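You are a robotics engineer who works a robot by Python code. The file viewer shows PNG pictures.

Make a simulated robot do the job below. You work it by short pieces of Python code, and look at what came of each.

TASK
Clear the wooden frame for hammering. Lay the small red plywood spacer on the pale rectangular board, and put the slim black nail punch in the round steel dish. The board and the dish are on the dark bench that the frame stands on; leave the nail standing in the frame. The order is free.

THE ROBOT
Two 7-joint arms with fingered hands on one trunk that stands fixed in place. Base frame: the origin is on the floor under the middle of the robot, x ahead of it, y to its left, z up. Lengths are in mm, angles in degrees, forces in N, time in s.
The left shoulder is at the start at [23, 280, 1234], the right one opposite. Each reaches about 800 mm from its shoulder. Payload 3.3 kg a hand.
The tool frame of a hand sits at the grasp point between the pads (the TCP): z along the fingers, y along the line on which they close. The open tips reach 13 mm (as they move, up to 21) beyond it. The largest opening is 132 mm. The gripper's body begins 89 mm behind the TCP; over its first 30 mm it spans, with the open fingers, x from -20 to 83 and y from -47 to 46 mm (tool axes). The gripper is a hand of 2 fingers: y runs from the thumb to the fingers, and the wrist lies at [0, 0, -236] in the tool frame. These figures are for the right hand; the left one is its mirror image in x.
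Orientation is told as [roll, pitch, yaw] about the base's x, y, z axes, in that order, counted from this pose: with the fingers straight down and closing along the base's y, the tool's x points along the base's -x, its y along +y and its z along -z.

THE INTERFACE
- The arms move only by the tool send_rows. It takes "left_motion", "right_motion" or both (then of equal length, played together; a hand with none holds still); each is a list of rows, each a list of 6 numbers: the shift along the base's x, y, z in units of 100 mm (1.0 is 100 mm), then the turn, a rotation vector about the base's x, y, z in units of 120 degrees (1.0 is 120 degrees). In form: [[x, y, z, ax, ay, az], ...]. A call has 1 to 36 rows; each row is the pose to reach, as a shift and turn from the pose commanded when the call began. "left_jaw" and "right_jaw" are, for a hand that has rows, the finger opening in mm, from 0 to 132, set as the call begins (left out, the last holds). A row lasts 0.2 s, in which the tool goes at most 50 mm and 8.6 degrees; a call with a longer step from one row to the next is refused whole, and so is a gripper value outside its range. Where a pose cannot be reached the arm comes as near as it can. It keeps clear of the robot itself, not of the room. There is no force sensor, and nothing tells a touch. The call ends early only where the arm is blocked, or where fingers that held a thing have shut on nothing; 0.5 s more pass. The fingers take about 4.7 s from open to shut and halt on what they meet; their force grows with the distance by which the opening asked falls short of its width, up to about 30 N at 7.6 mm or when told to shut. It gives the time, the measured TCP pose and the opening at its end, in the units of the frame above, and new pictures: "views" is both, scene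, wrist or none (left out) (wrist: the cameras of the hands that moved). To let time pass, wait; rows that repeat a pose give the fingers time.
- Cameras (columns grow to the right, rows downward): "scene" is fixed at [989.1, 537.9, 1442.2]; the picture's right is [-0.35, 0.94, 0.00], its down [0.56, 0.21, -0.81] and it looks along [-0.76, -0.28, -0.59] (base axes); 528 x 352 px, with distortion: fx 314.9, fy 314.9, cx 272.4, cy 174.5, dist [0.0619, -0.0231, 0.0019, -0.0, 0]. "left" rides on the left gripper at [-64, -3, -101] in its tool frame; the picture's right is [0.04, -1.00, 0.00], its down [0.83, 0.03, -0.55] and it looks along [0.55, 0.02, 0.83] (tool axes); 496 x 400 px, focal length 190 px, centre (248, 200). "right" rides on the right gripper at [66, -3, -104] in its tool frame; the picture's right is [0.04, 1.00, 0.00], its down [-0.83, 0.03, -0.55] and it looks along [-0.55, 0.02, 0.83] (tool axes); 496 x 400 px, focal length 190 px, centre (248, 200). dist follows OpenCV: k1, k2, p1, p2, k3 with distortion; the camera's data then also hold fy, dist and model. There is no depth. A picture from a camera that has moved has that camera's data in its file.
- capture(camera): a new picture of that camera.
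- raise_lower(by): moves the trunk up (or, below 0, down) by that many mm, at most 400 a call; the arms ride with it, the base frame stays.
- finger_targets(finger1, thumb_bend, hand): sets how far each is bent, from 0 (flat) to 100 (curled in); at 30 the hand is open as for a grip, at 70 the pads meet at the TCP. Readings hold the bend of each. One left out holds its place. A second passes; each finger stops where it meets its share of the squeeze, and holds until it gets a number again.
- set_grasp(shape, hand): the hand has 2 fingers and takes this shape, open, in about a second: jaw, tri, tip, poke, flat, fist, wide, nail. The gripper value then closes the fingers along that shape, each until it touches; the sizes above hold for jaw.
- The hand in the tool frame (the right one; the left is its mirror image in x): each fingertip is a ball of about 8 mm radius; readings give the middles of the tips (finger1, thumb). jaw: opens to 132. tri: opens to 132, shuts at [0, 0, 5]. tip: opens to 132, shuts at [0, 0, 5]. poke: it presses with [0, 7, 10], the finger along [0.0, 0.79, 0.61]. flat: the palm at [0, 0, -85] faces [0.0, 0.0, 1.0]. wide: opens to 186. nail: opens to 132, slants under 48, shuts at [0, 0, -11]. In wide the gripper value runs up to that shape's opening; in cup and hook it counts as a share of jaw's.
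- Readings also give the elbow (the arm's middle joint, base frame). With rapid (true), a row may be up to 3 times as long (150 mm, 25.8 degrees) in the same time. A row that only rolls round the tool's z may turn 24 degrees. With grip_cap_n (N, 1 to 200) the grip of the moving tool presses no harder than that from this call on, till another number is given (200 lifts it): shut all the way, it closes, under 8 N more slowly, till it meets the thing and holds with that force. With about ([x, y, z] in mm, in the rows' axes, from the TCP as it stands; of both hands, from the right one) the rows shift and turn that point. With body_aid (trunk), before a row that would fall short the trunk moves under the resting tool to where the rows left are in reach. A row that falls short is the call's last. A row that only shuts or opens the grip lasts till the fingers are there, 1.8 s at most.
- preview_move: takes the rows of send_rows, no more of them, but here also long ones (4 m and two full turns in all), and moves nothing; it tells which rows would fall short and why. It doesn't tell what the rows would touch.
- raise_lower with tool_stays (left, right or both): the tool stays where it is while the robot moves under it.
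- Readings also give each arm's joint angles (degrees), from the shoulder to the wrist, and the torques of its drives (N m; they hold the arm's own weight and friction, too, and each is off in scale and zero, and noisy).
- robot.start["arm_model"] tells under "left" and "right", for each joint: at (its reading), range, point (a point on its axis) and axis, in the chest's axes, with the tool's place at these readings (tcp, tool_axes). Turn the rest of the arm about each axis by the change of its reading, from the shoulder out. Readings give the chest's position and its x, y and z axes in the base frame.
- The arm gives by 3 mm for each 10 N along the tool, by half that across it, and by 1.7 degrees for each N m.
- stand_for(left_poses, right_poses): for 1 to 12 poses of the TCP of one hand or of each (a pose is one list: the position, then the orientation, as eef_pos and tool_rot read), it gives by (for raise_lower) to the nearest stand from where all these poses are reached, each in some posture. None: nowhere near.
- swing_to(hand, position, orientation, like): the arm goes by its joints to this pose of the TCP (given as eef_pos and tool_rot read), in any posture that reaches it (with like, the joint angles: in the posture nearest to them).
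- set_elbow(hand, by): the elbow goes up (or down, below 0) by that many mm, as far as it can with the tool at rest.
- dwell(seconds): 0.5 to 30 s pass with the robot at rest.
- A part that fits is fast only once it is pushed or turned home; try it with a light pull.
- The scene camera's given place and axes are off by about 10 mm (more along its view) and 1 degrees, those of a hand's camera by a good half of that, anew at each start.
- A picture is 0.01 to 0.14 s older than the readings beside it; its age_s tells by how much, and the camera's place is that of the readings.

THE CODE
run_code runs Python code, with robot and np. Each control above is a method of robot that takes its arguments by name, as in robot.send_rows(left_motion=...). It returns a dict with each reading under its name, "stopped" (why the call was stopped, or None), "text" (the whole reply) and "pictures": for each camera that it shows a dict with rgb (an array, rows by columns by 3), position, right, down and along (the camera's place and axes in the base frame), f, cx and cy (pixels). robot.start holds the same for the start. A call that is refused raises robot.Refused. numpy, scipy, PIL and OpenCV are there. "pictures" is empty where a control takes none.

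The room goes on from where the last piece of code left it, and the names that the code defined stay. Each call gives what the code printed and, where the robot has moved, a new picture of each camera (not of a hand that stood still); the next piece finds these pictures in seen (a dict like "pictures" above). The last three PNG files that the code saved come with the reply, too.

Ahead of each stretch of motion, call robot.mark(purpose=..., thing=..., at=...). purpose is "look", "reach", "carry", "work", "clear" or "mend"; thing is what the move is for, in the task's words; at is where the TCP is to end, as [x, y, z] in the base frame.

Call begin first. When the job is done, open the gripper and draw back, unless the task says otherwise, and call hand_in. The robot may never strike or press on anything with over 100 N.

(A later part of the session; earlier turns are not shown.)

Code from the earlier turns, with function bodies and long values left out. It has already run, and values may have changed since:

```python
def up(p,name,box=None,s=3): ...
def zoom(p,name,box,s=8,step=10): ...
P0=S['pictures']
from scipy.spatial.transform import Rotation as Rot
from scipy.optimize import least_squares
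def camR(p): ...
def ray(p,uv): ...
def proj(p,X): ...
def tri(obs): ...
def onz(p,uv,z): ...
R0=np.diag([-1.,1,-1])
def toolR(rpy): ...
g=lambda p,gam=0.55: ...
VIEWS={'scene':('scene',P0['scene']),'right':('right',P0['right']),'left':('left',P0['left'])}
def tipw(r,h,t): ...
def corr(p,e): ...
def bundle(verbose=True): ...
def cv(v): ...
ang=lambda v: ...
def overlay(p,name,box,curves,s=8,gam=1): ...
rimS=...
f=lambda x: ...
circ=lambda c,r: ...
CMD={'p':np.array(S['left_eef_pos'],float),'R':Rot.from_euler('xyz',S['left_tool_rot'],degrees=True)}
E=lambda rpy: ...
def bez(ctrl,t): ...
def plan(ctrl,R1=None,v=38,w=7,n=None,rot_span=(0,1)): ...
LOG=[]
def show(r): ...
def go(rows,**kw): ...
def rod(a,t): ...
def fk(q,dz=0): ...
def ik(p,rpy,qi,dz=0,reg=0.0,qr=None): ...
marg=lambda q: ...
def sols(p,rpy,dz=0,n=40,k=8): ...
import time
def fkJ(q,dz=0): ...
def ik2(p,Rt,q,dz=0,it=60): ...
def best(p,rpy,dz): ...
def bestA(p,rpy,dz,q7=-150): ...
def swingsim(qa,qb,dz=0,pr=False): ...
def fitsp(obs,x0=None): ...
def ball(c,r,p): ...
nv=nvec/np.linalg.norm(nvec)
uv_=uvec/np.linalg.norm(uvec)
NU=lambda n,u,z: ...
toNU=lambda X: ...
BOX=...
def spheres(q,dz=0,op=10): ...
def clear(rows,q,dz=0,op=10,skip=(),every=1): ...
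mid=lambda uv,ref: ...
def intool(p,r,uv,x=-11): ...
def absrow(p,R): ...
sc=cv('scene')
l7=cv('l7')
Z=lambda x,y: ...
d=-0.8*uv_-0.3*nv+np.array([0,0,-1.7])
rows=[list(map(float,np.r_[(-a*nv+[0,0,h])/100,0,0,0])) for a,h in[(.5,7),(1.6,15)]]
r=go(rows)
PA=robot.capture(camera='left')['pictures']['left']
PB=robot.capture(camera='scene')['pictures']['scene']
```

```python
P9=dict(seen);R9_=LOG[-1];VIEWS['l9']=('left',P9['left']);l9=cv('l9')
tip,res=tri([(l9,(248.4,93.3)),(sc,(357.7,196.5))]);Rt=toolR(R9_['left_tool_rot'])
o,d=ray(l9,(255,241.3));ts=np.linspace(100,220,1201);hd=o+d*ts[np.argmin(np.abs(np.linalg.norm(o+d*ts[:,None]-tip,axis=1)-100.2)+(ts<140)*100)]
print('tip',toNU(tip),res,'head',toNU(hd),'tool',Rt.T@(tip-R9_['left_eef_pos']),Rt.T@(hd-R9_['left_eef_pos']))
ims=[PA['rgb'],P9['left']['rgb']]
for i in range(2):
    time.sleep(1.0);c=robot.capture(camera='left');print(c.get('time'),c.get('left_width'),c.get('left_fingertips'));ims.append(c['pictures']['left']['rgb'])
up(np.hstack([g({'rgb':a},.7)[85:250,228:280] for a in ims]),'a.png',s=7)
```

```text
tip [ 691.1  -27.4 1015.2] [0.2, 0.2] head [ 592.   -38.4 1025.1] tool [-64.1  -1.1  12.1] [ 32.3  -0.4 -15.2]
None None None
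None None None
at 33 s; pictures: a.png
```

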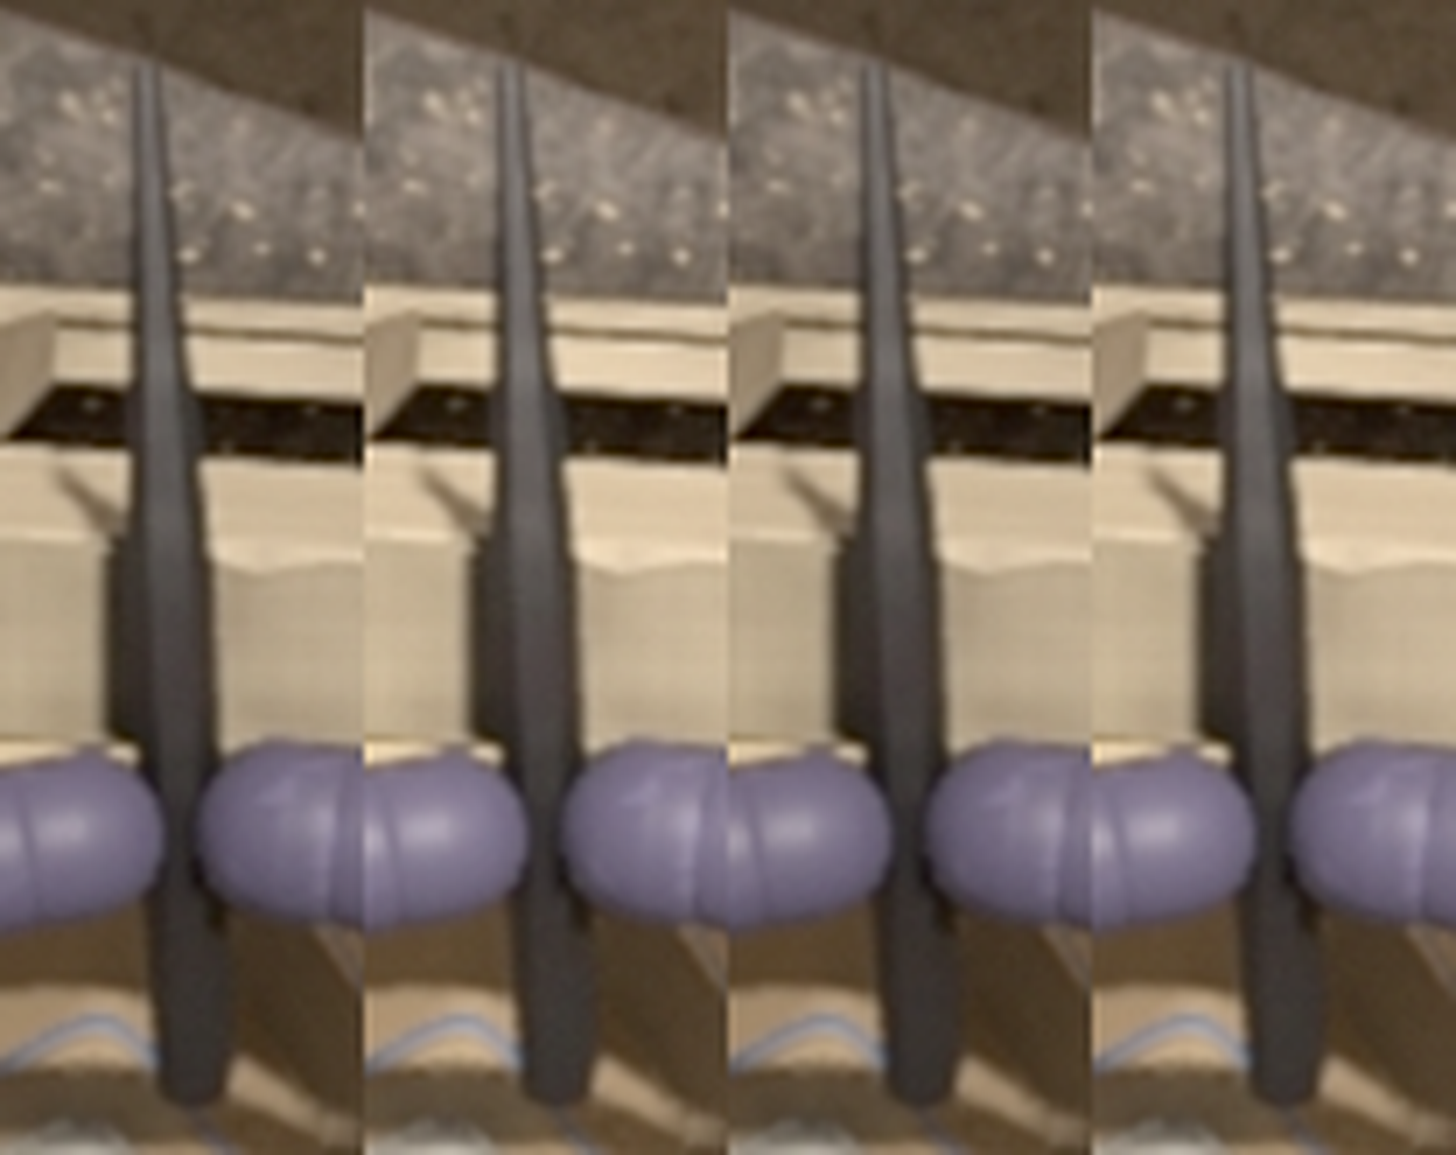

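```python
r=robot.dwell(seconds=1.5);LOG.append(r);show(r)
PC=robot.capture(camera='left')['pictures']['left'];PD=robot.capture(camera='scene')['pictures']['scene']
up(np.hstack([g(a,.7)[85:250,228:280] for a in (PA,PC)]),'a.png',s=7)
up(np.vstack([g(a,.7)[165:205,315:365] for a in (PB,PD)]),'b.png',s=14)
```

```text
stopped None
time 34.6
left_eef_pos [401.5, 482.1, 1015.7]
left_tool_rot [-0.1, -10.1, 60.1]
left_width 3.2
left_bend [74.0, 59.0]
left_fingertips [[-0.7, 8.8, -10.8], [0.3, -10.7, -11.7]]
left_joint angles [134.5, 51.8, -139.1, 96.6, -75.9, 13.5, -83.5]
left_joint torques [10.68, -5.84, 4.42, -1.59, -0.01, -0.23, 0.01]
left_elbow [178.9, 498.3, 1350.7]
chest position [7.2, 3.6, 1232.9]
at 35 s; pictures: scene, a.png, b.png
```

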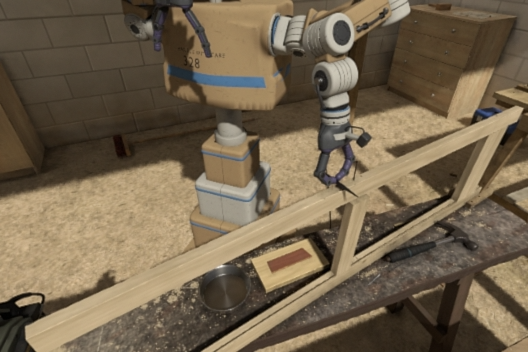

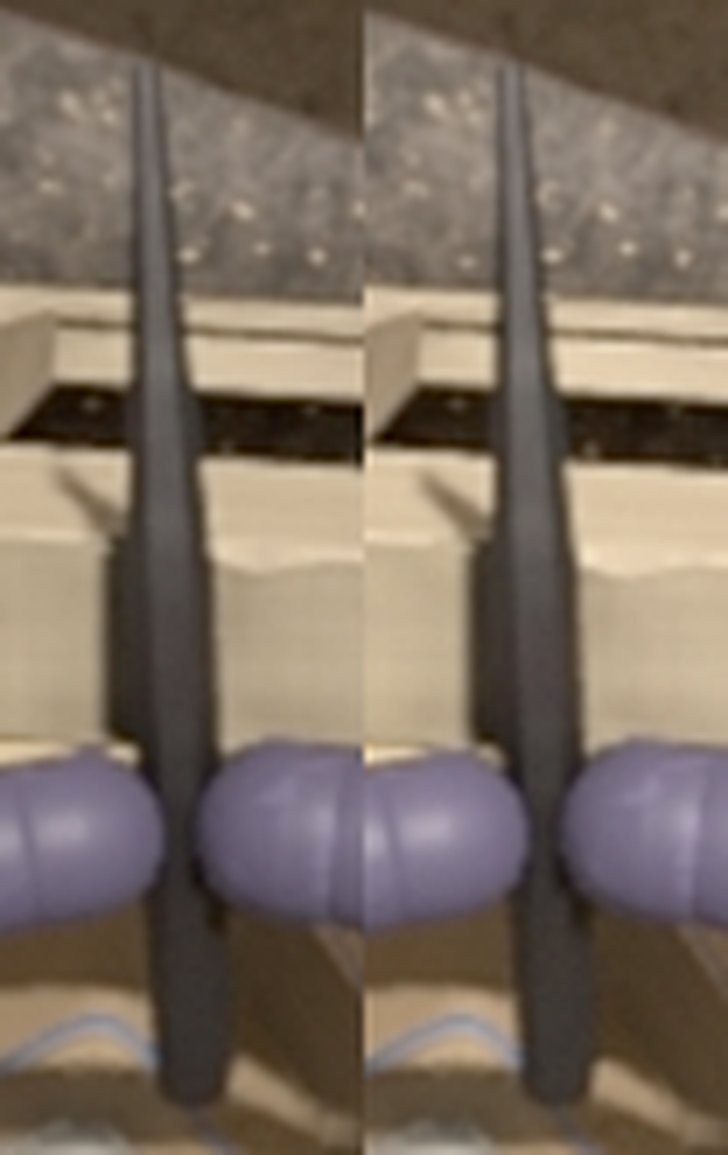

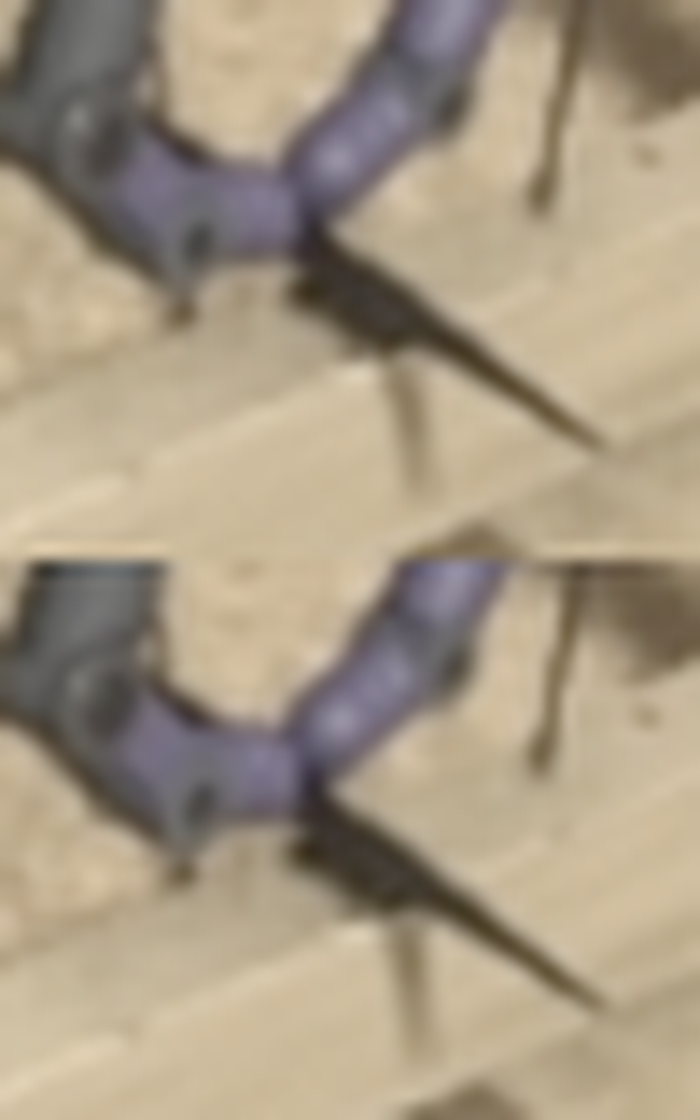

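```python
DC=np.array([524.,228,0])
Rd=E([0,-16,0]);RdM=Rd.as_matrix()@R0
ptip=np.array([-64.1,-1.1,12.1]);phead=np.array([32.3,-.4,-15.2]);off=RdM@(ptip+phead)/2;print(off,RdM@ptip,RdM@phead)
pd=np.r_[(DC-off)[:2],0]
ctrl=lambda z:[NU(612,-38,1062),NU(480,-95,1075),NU(478,-225,930),pd+[0,0,z]]
rows,pos=plan(ctrl(626),Rd,v=32,rot_span=(.08,.9));print(len(rows),robot.preview_move(left_motion=rows)['text'])
print(robot.stand_for(left_poses=[[*map(float,pd[:2]),620,0,-16,0]])['text'])
rows,pos=plan(ctrl(775),Rd,v=30,rot_span=(.08,.95));print(len(rows),robot.preview_move(left_motion=rows)['text'])
q=clear(rows,np.array(LOG[-1]['left_joint angles']),op=4,skip=('punch',))
for row,p in list(zip(rows,pos))[:12]:
    Rm=(Rot.from_rotvec(np.array(row[3:])*120,degrees=True)*CMD['R']).as_matrix()@R0
    pts=[toNU(p+Rm@(phead+(ptip-phead)*t)) for t in np.linspace(0,1,21)]
    print('punch-rail',round(min(np.linalg.norm(x-np.clip(x,*BOX['rail'])) for x in pts)-4),end='; ')
print(ik2(pd+[0,0,622],RdM,q,-110,40))
```

```text
[14.9 -0.8  5.9] [65.  -1.1  6. ] [-35.2  -0.4   5.7]
26 left hand would fall short: row 24, 25, 26 (row 24: joint 3 at its end (1 is at the shoulder); short by 4.0 mm and 0.0 degrees; the last pose is in reach with the trunk moved by -100.0 mm; with body_aid the robot looks for a place from which the rows are in reach)
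left fingertips at the last pose, as now bent (base frame): [[506.0, 238.0, 637.0], [506.0, 218.0, 638.0]]
by: -200.0
22 every row is in reach
left fingertips at the last pose, as now bent (base frame): [[506.0, 238.0, 786.0], [506.0, 218.0, 787.0]]
0 [ 626.  -33. 1018.] m 7 e 0 {'rail': '-1fing', 'post': '48fing', 'low': '330fing', 'nail': '2fing'}
1 [ 623.  -34. 1023.] m 6 e 0 {'rail': '5fing', 'post': '54fing', 'low': '336fing', 'nail': '5fing'}
2 [ 616.  -37. 1031.] m 6 e 0 {'rail': '14fing', 'post': '62fing', 'low': '344fing', 'nail': '13fing'}
3 [ 604.  -44. 1038.] m 6 e 0 {'rail': '26fing', 'post': '73fing', 'low': '351fing', 'nail': '27fing'}
4 [ 587.  -54. 1042.] m 7 e 0 {'rail': '40fing', 'post': '86fing', 'low': '356fing', 'nail': '45fing'}
5 [ 568.  -69. 1042.] m 8 e 0 {'rail': '56fing', 'post': '100fing', 'low': '358fing', 'nail': '64fing'}
6 [ 548.  -87. 1035.] m 10 e 0 {'rail': '71fing', 'post': '115fing', 'low': '354fing', 'nail': '84fing'}
7 [ 531. -107. 1023.] m 13 e 0 {'rail': '84fing', 'post': '128fing', 'low': '346fing', 'nail': '104fing'}
8 [ 518. -127. 1007.] m 15 e 0 {'rail': '94fing', 'post': '135fing', 'low': '334fing', 'nail': '123fing'}
9 [ 507. -147.  989.] m 18 e 0 {'rail': '99fing', 'post': '140fing', 'low': '320fing', 'nail': '141fing'}
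10 [ 499. -165.  968.] m 19 e 0 {'rail': '99cam', 'post': '147fing', 'low': '303fing', 'nail': '158fing'}
11 [ 493. -183.  946.] m 19 e 0 {'rail': '93cam', 'post': '156fing', 'low': '285fing', 'nail': '174fing'}
12 [ 489. -200.  923.] m 20 e 0 {'rail': '88cam', 'post': '168fing', 'low': '265fing', 'nail': '192fing'}
13 [ 486. -215.  898.] m 20 e 0 {'rail': '87cam', 'post': '181fing', 'low': '245fing', 'nail': '207elbow'}
14 [ 485. -230.  873.] m 21 e 0 {'rail': '90cam', 'post': '194fing', 'low': '224fing', 'nail': '192elbow'}
15 [ 485. -243.  848.] m 21 e 0 {'rail': '93cam', 'post': '205fing', 'low': '203fing', 'nail': '178elbow'}
16 [ 485. -253.  826.] m 22 e 0 {'rail': '96cam', 'post': '214fing', 'low': '186fing', 'nail': '167elbow'}
17 [ 486. -260.  808.] m 22 e 0 {'rail': '100cam', 'post': '221fing', 'low': '172fing', 'nail': '159elbow'}
18 [ 487. -265.  794.] m 23 e 0 {'rail': '105cam', 'post': '220elbow', 'low': '161fing', 'nail': '154elbow'}
19 [ 487. -269.  783.] m 24 e 0 {'rail': '108cam', 'post': '214elbow', 'low': '153fing', 'nail': '151elbow'}
20 [ 488. -271.  777.] m 25 e 0 {'rail': '110cam', 'post': '210elbow', 'low': '148fing', 'nail': '149elbow'}
21 [ 488. -271.  775.] m 26 e 0 {'rail': '111cam', 'post': '207elbow', 'low': '147fing', 'nail': '147elbow'}
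punch-rail 12; punch-rail 17; punch-rail 24; punch-rail 30; punch-rail 33; punch-rail 32; punch-rail 29; punch-rail 31; punch-rail 41; punch-rail 53; punch-rail 63; punch-rail 72; (array([  74.8,   14.9, -117.6,   57. ,  -44.1,   -8.7, -133.6]), np.float64(6.5539340634223694e-09))
at 35 s; pictures: scene
```

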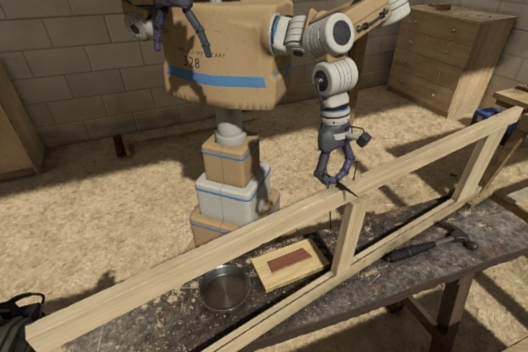

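```python
robot.mark(purpose='carry',thing='slim black nail punch',at=[float(pd[0]),float(pd[1]),625])
r=go(rows)
if r['stopped'] is None and r['left_width']>1.5:
    r=robot.raise_lower(by=-110);LOG.append(r);show(r);CMD['p']=CMD['p']+[0,0,-110]
```

```text
stopped None
time 39.4
left_eef_pos [508.2, 227.5, 776.8]
left_tool_rot [0.0, -15.6, 0.0]
left_width 3.2
left_bend [74.0, 59.0]
left_fingertips [[-0.2, 7.7, -11.7], [-0.1, -10.4, -10.8]]
left_joint angles [84.0, 17.3, -121.8, 68.9, -46.8, -7.9, -125.1]
left_joint torques [14.73, -0.17, 3.88, -0.82, 0.24, -0.2, 0.01]
left_elbow [305.1, 344.4, 1183.2]
chest position [8.1, 1.3, 1233.0]
cmd [509.1 228.7 775. ] [ -0. -16.   0.]
stopped None
time 41.3
left_eef_pos [508.9, 228.0, 666.3]
left_tool_rot [0.0, -15.8, 0.1]
left_width 3.2
left_bend [74.0, 59.0]
left_fingertips [[-0.2, 7.7, -11.7], [-0.1, -10.4, -10.8]]
left_joint angles [83.9, 19.7, -116.6, 70.8, -49.8, -11.6, -127.3]
left_joint torques [14.2, -0.2, 3.88, -0.4, 0.36, -0.17, -0.03]
left_elbow [307.9, 352.3, 1068.1]
chest position [14.2, 1.5, 1122.9]
at 41 s; pictures: scene, right, left
```

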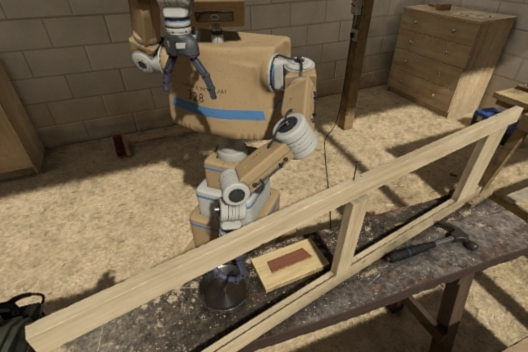

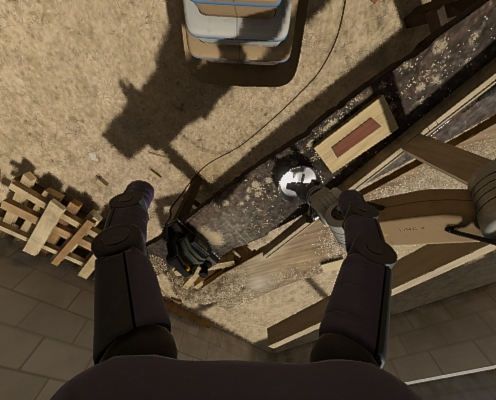

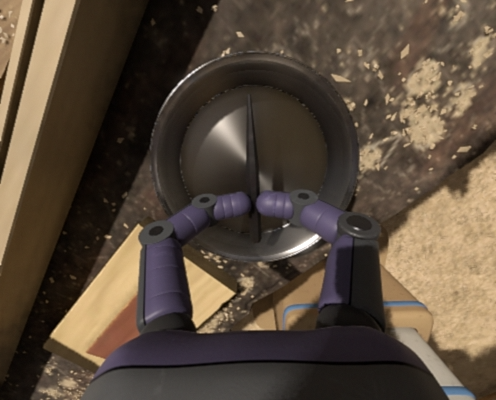

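```python
P10=dict(seen);R10_=LOG[-1];VIEWS['l10']=('left',P10['left']);l10=cv('l10')
overlay(l10,'a.png',(135,35,375,275),[circ([524,228,662.5],73),circ([524,228,623],62),[np.array([524,228,623.])]],6,.6)
zoom(g(P10['left'],.6),'b.png',(135,35,375,275),6)
zoom(g(P10['scene'],.6),'c.png',(185,235,275,325),12)
```

```text
at 41 s; pictures: a.png, b.png, c.png
```

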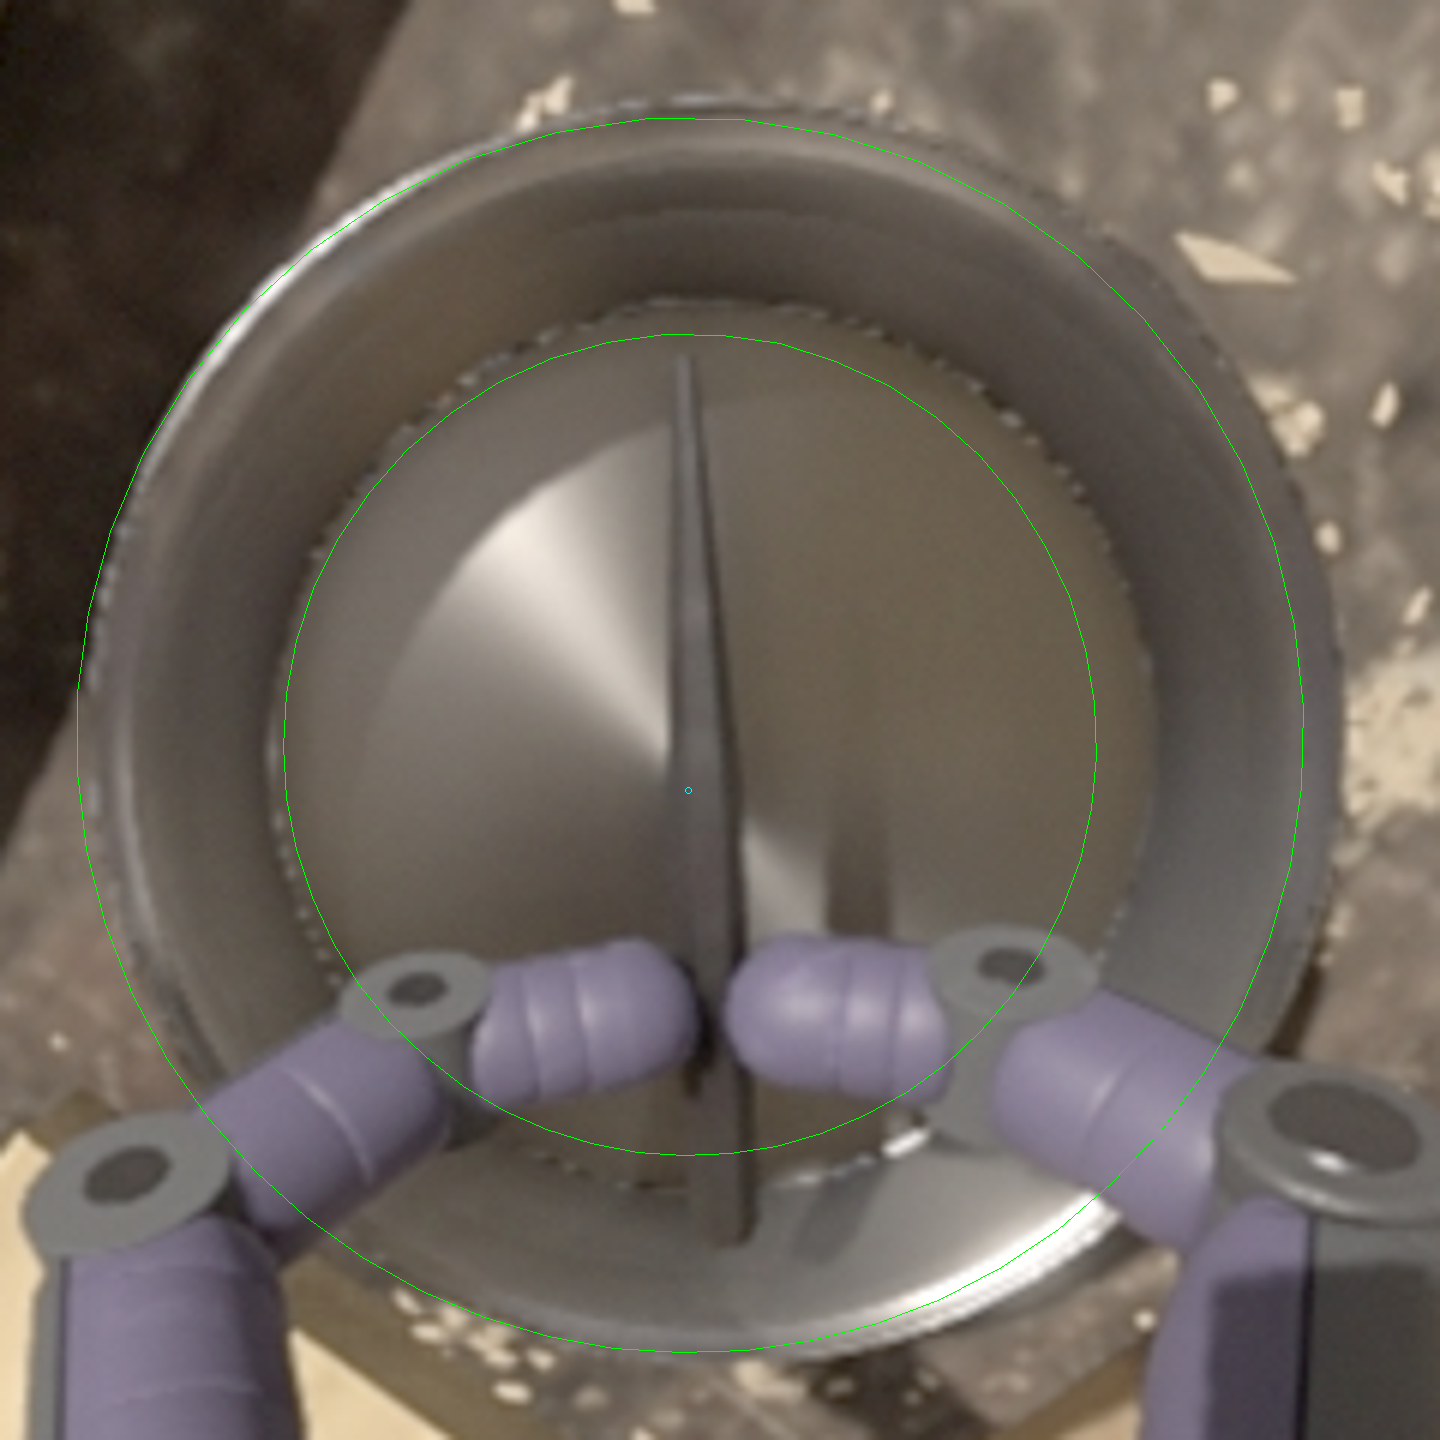

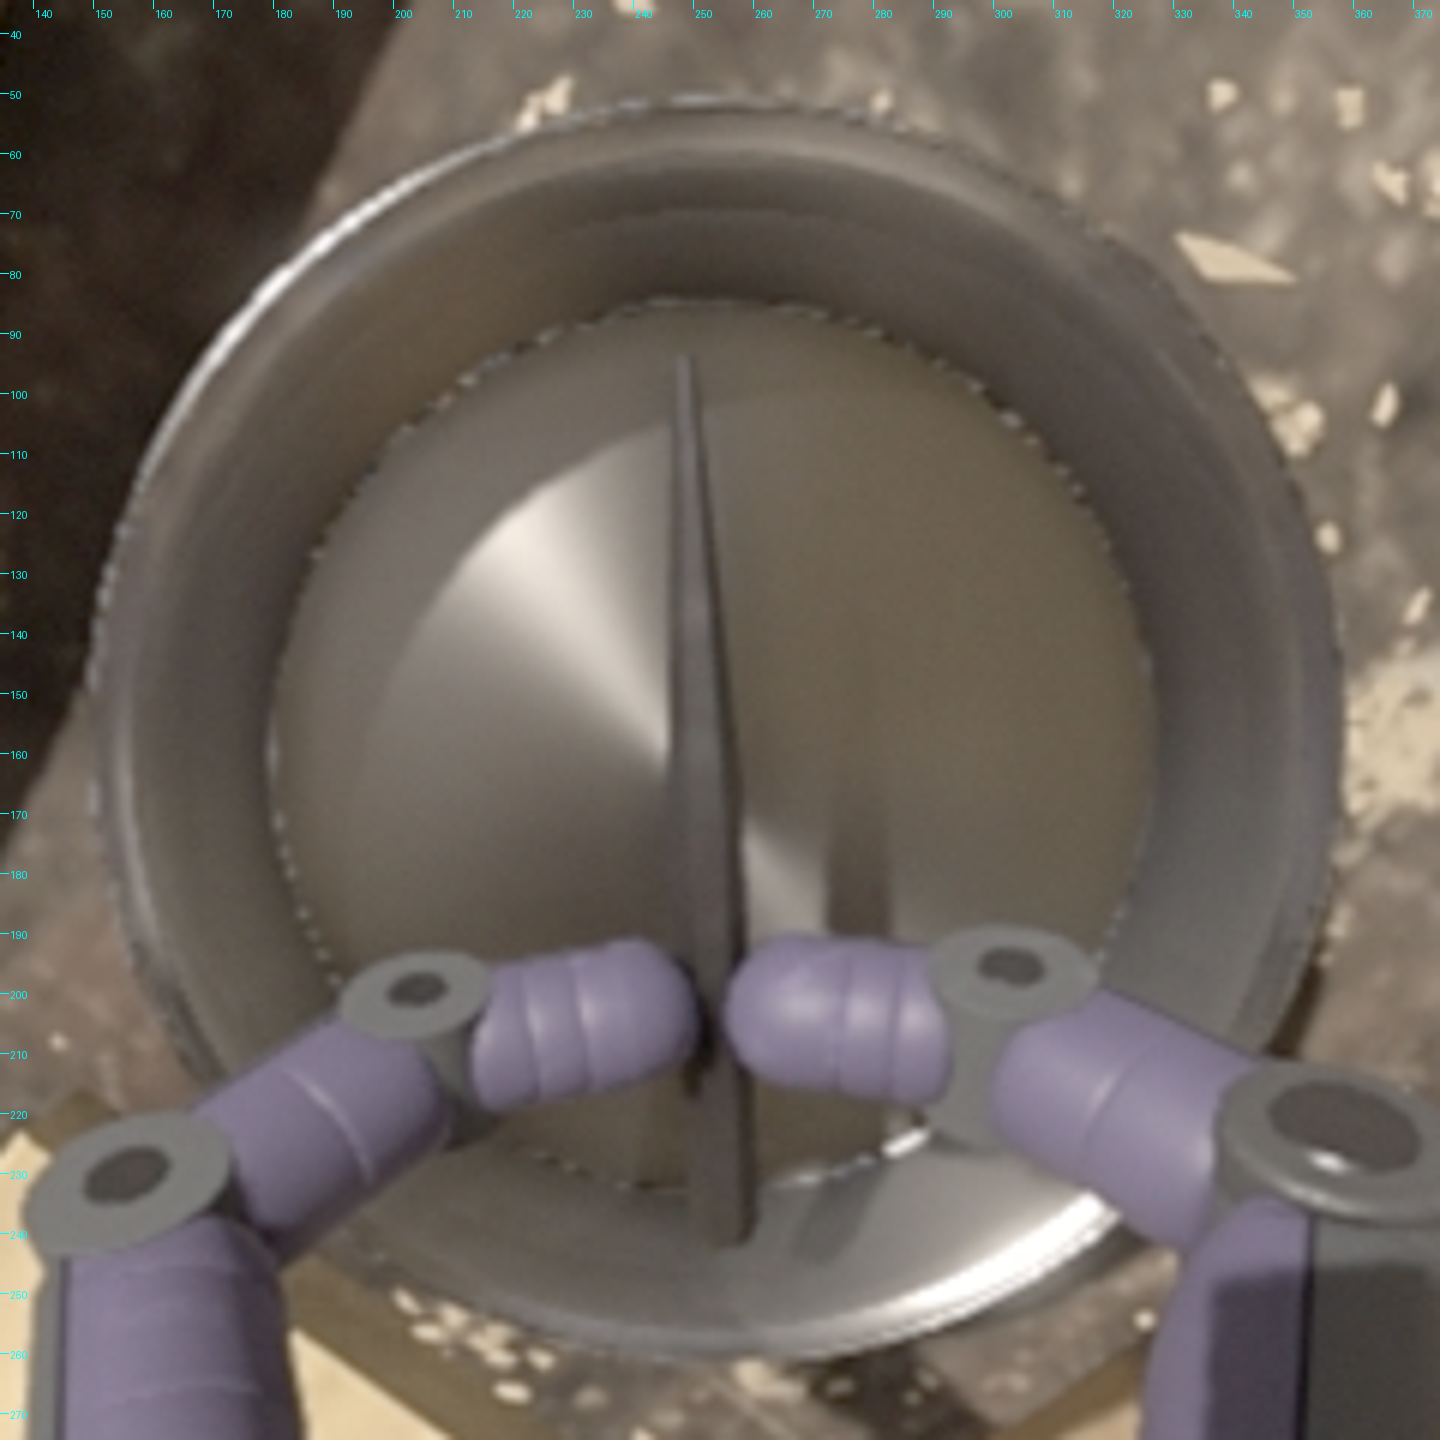

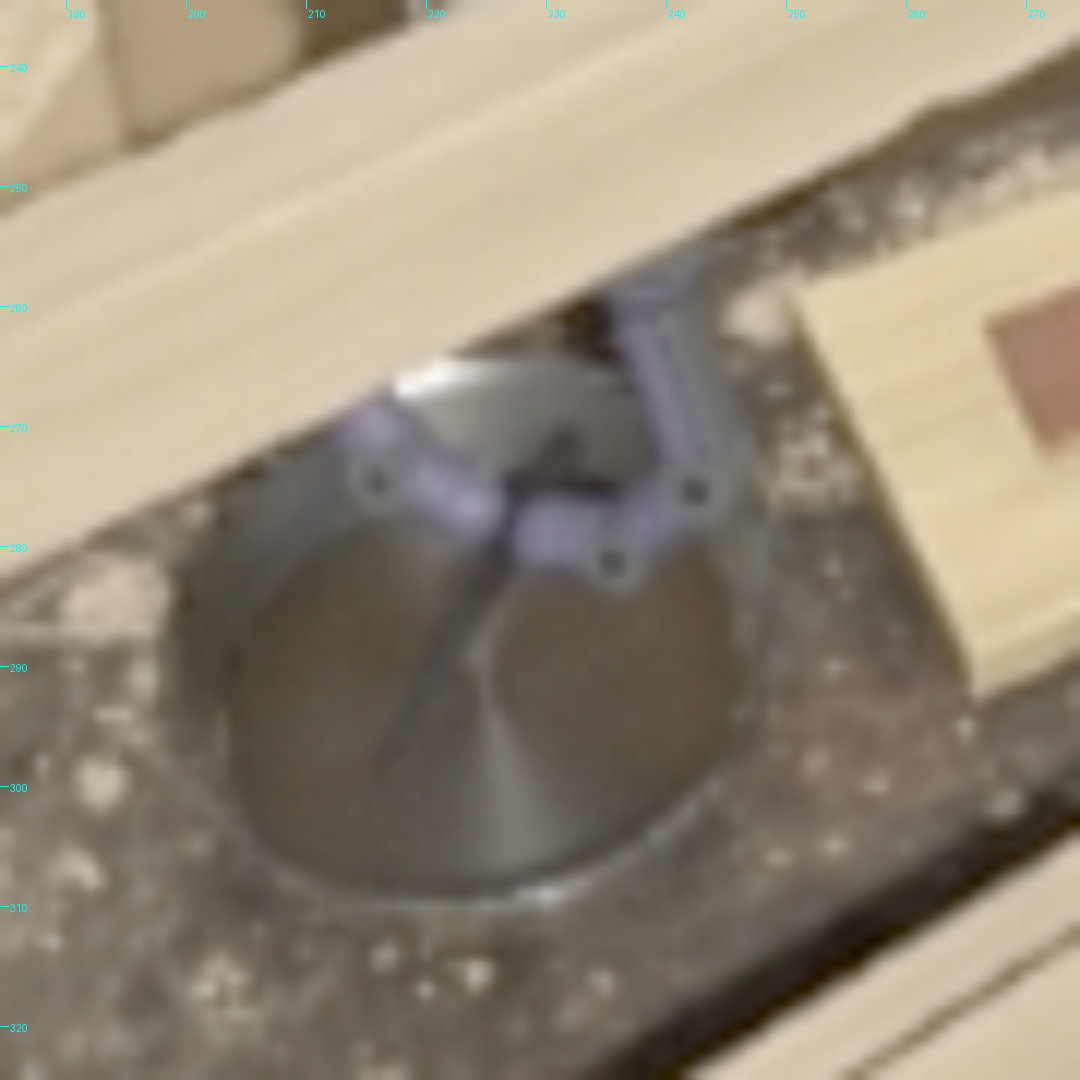

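```python
Z=lambda x,y:(135+x/6-.5,35+y/6-.5)
fl=[Z(*p) for p in[(680,300),(470,378),(318,553),(272,760),(303,912),(570,1166),(640,1186),(805,1178),(905,1140),(1118,912),(1148,665),(1075,490),(1010,418),(875,333)]]
rm=[Z(*p) for p in[(700,100),(420,180),(240,320),(105,590),(95,800),(180,1040),(620,1350),(1000,1290),(1338,700),(1220,360)]]
l1=cv('l1');l2=cv('l2');l6=cv('l6');rc=cv('right')
cen=[(l1,(196.8,85.5)),(l2,(130+380/6-.5,50+365/6-.5)),(cv('l3'),(130+378/6-.5,60+308/6-.5)),(l7,(332.5,183.9)),(rc,(292.5,169.7))]
def f(x):
    return np.r_[[2*(np.linalg.norm(onz(l10,uv,x[2])[:2]-x[:2])-x[3]) for uv in fl],np.concatenate([(proj(p,x[:3])-uv)/.7 for p,uv in cen])]
s=least_squares(f,[524,228,625,62]);print('floor',s.x);FL=s.x
f2=lambda x:[np.linalg.norm(onz(p,uv,x[2])[:2]-x[:2])-x[3] for p,L in((sc,rimS),(l10,rm)) for uv in L]
s=least_squares(f2,[524,227,660,70]);print('rim',s.x);RM=s.x
print('bench',tri([(l10,Z(1400,740)),(sc,(194,284.5))]))
print('floor edge in scene',[np.round([z,np.linalg.norm(onz(sc,(222,273.7),z)[:2]-FL[:2]),np.linalg.norm(onz(l10,fl[3],z)-onz(l10,fl[10],z))/2],1) for z in(620,624,628)])
for zt in(628,624,620):
    p=np.array([510,226,zt]);out=[]
    for op in(0,6,9):
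        J_=[np.array([0,10+op,-11]),np.array([0,30+op,-19]),np.array([0,49+op*.75,-47])]
        m=99
        for sgn in(1,-1):
            for t in np.linspace(0,1,20):
                c=p+RdM@((J_[1]*(1-t)+J_[2]*t)*[1,sgn,1]);rr=np.linalg.norm(c[:2]-RM[:2])
                m=min(m,min(np.hypot(rr-(FL[3]+(RM[3]-3-FL[3])*k),c[2]-(FL[2]+(RM[2]-FL[2])*k)) for k in np.linspace(0,1,20))-11)
        out.append(round(m,1))
    print(zt,'finger-wall gap',out)
```

```text
floor [523.  224.8 625.5  66.2]
rim [524.7 226.2 661.9  73.4]
bench (array([525.7, 119.4, 618.6]), [1.1, 1.1])
floor edge in scene [array([620. ,  71.7,  67.3]), array([624. ,  68.7,  65.7]), array([628. ,  65.7,  64.2])]
628 finger-wall gap [np.float64(6.9), np.float64(3.7), np.float64(2.0)]
624 finger-wall gap [np.float64(4.7), np.float64(1.4), np.float64(-0.3)]
620 finger-wall gap [np.float64(3.3), np.float64(-0.5), np.float64(-2.4)]
at 41 s; pictures: none, as the robot has not moved
```

```python
tgt=np.array([514,226.5,624.0])
robot.mark(purpose='carry',thing='slim black nail punch',at=tgt.tolist())
rows,pos=plan([tgt+[0,0,20],tgt],v=10)
pv=robot.preview_move(left_motion=rows);print(len(rows),pv['text'])
if 'short' not in pv['text']:
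    r=go(rows)
    PA=robot.capture(camera='left')['pictures']['left'];zoom(g(PA,.6),'a.png',(90,20,420,320),4)
```

```text
6 every row is in reach
left fingertips at the last pose, as now bent (base frame): [[511.0, 235.0, 635.0], [511.0, 216.0, 635.0]]
stopped None
time 42.8
left_eef_pos [515.5, 225.6, 630.5]
left_tool_rot [0.1, -15.9, 0.1]
left_width 7.6
left_bend [74.0, 89.0]
left_fingertips [[-0.3, 8.8, -11.6], [0.3, -11.1, -12.8]]
left_joint angles [78.7, 15.6, -118.4, 60.5, -44.9, -9.3, -131.2]
left_joint torques [7.04, 0.6, 1.15, 0.41, 0.03, 0.37, 0.06]
left_elbow [306.3, 337.7, 1040.9]
chest position [13.0, 0.6, 1123.0]
cmd [514.  226.5 624. ] [ -0. -16.   0.]
at 43 s; pictures: scene, left, a.png
```

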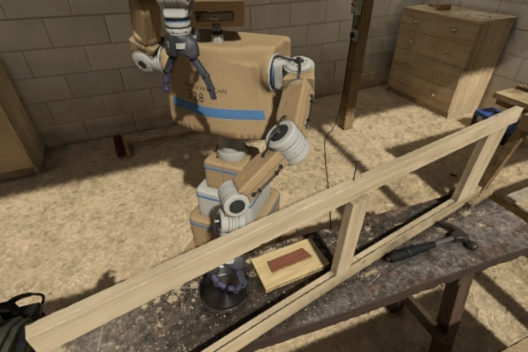

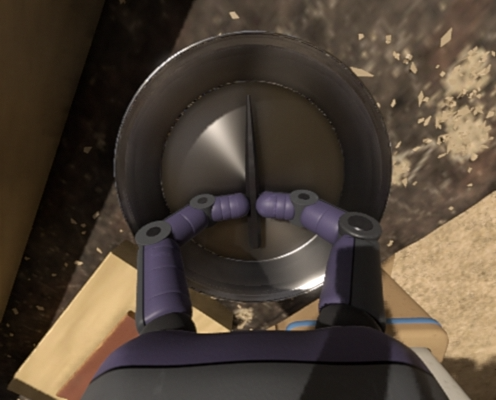

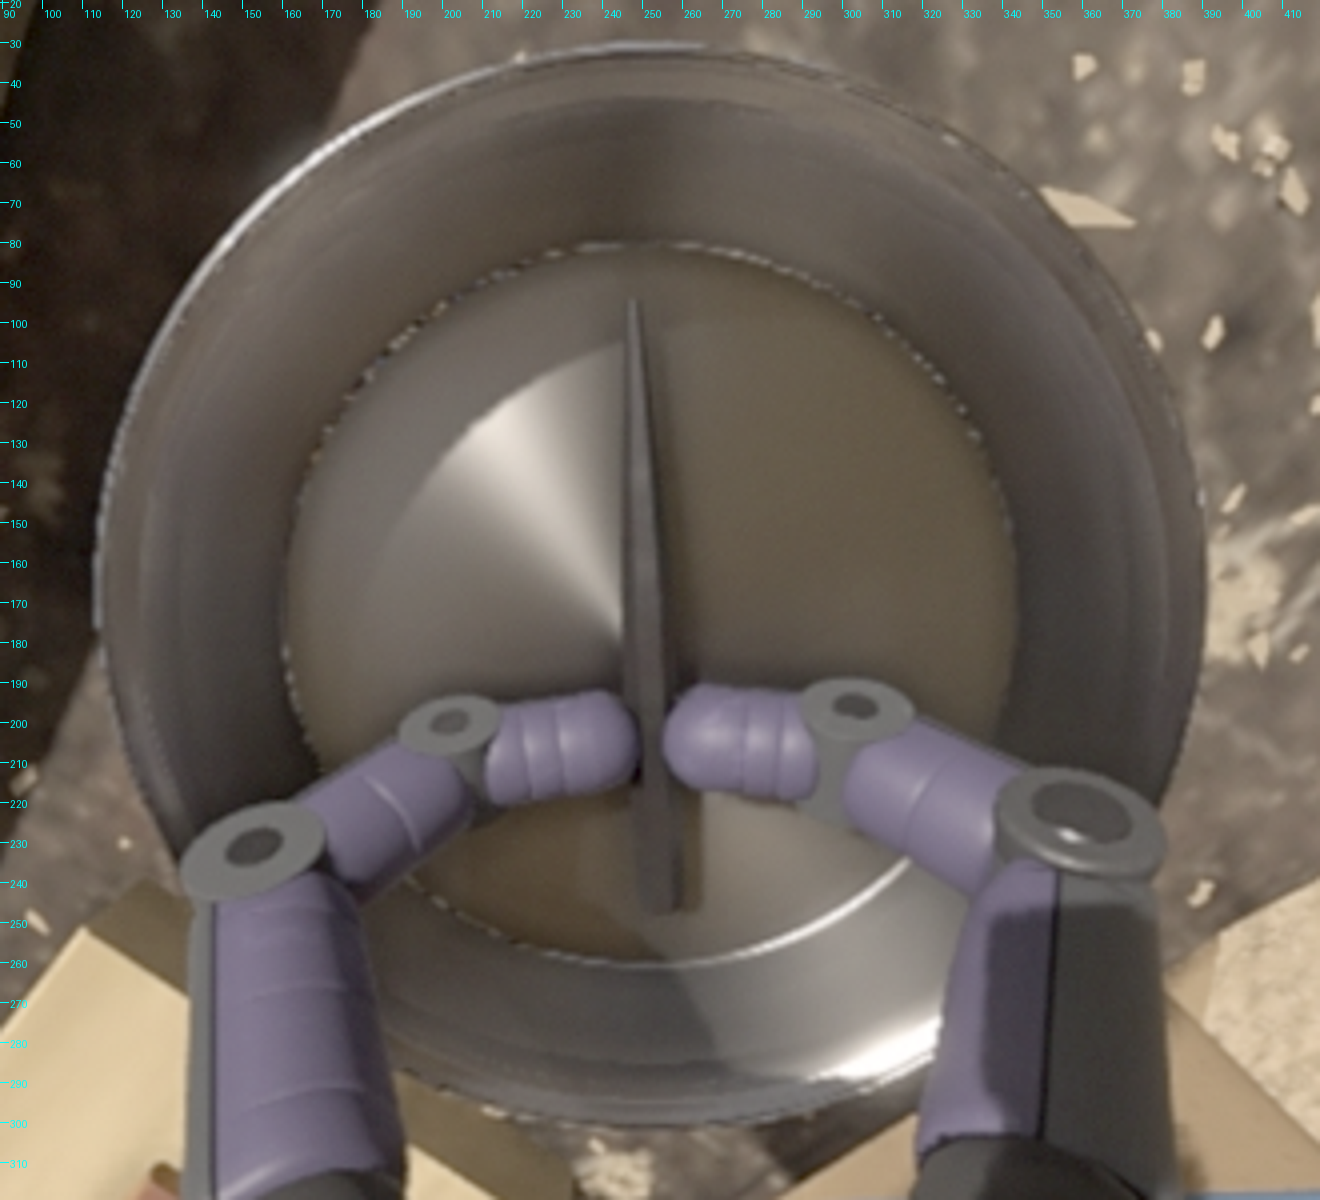

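```python
robot.mark(purpose='clear',thing='slim black nail punch',at=[455,205,800])
r=go([[0,0,.055,0,0,0],[0,0,.07,0,0,0],[0,0,.08,0,0,0]],left_jaw=20)
PA=robot.capture(camera='left')['pictures']['left'];zoom(g(PA,.6),'a.png',(90,20,420,320),4)
```

```text
stopped None
time 43.9
left_eef_pos [513.7, 226.5, 631.6]
left_tool_rot [0.0, -15.8, 0.0]
left_width 21.1
left_bend [70.0, 51.0]
left_fingertips [[0.1, 17.8, -11.2], [-0.2, -19.7, -12.0]]
left_joint angles [79.2, 16.2, -118.2, 62.1, -45.4, -9.9, -130.6]
left_joint torques [14.26, 0.27, 3.59, -0.27, 0.29, -0.03, 0.0]
left_elbow [306.2, 335.4, 1041.9]
chest position [14.1, 2.3, 1123.4]
cmd [514.  226.5 632. ] [ -0. -16.   0.]
at 44 s; pictures: scene, left, a.png
```

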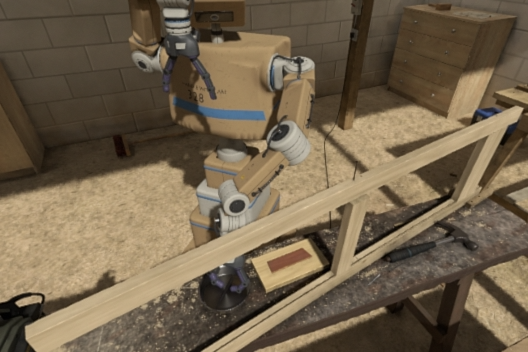

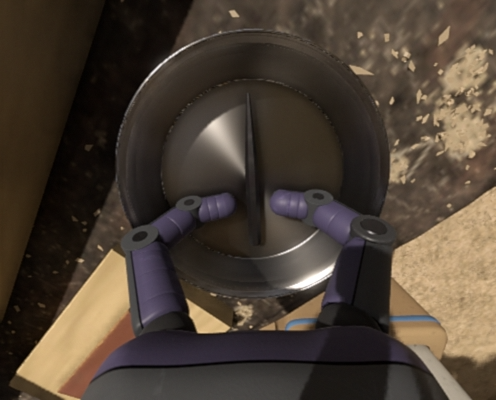

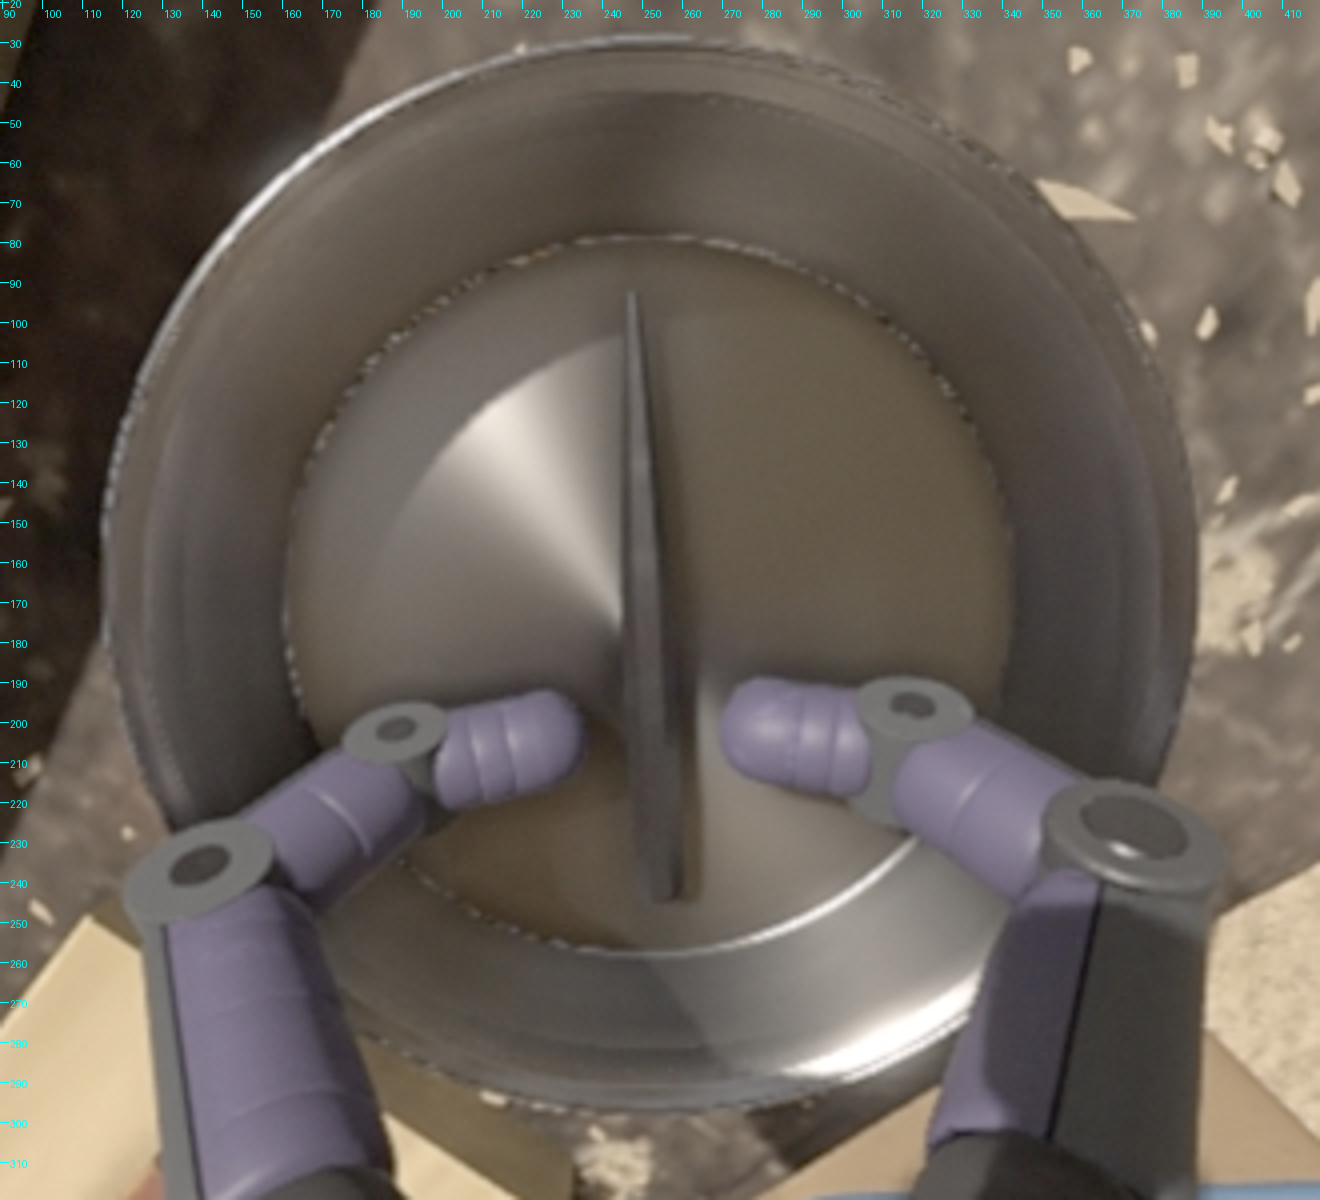

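```python
path=[(0,0,12),(0,0,34),(-4,-1,62),(-13,-5,91),(-26,-10,118),(-40,-15,141),(-52,-19,158),(-59,-21.5,168)]
rows=[[x/100,y/100,z/100,0,0,0] for x,y,z in path]
pv=robot.preview_move(left_motion=rows);print(pv['text'])
if 'short' not in pv['text']:
    r=go(rows,left_jaw=60)
    PA=robot.capture(camera='left')['pictures']['left'];up(g(PA,.7),'a.png',s=3)
    PB=robot.capture(camera='scene')['pictures']['scene'];up(np.vstack([g(a,.8)[145:325,180:490] for a in(P0['scene'],PB)]),'b.png',s=4)
```

```text
every row is in reach
left fingertips at the last pose, as now bent (base frame): [[452.0, 223.0, 811.0], [452.0, 184.0, 812.0]]
stopped None
time 45.9
left_eef_pos [455.6, 204.2, 800.6]
left_tool_rot [-0.2, -16.0, 0.0]
left_width 59.6
left_bend [53.0, 40.0]
left_fingertips [[0.4, 37.8, -3.5], [-0.1, -39.1, -3.1]]
left_joint angles [100.4, 26.2, -107.4, 102.0, -70.7, -11.9, -105.0]
left_joint torques [13.39, -0.43, 4.9, -0.38, 0.05, -0.2, -0.02]
left_elbow [302.0, 386.4, 1151.1]
chest position [13.9, 2.3, 1123.4]
cmd [455. 205. 800.] [ -0. -16.   0.]
at 46 s; pictures: scene, left, a.png, b.png
```

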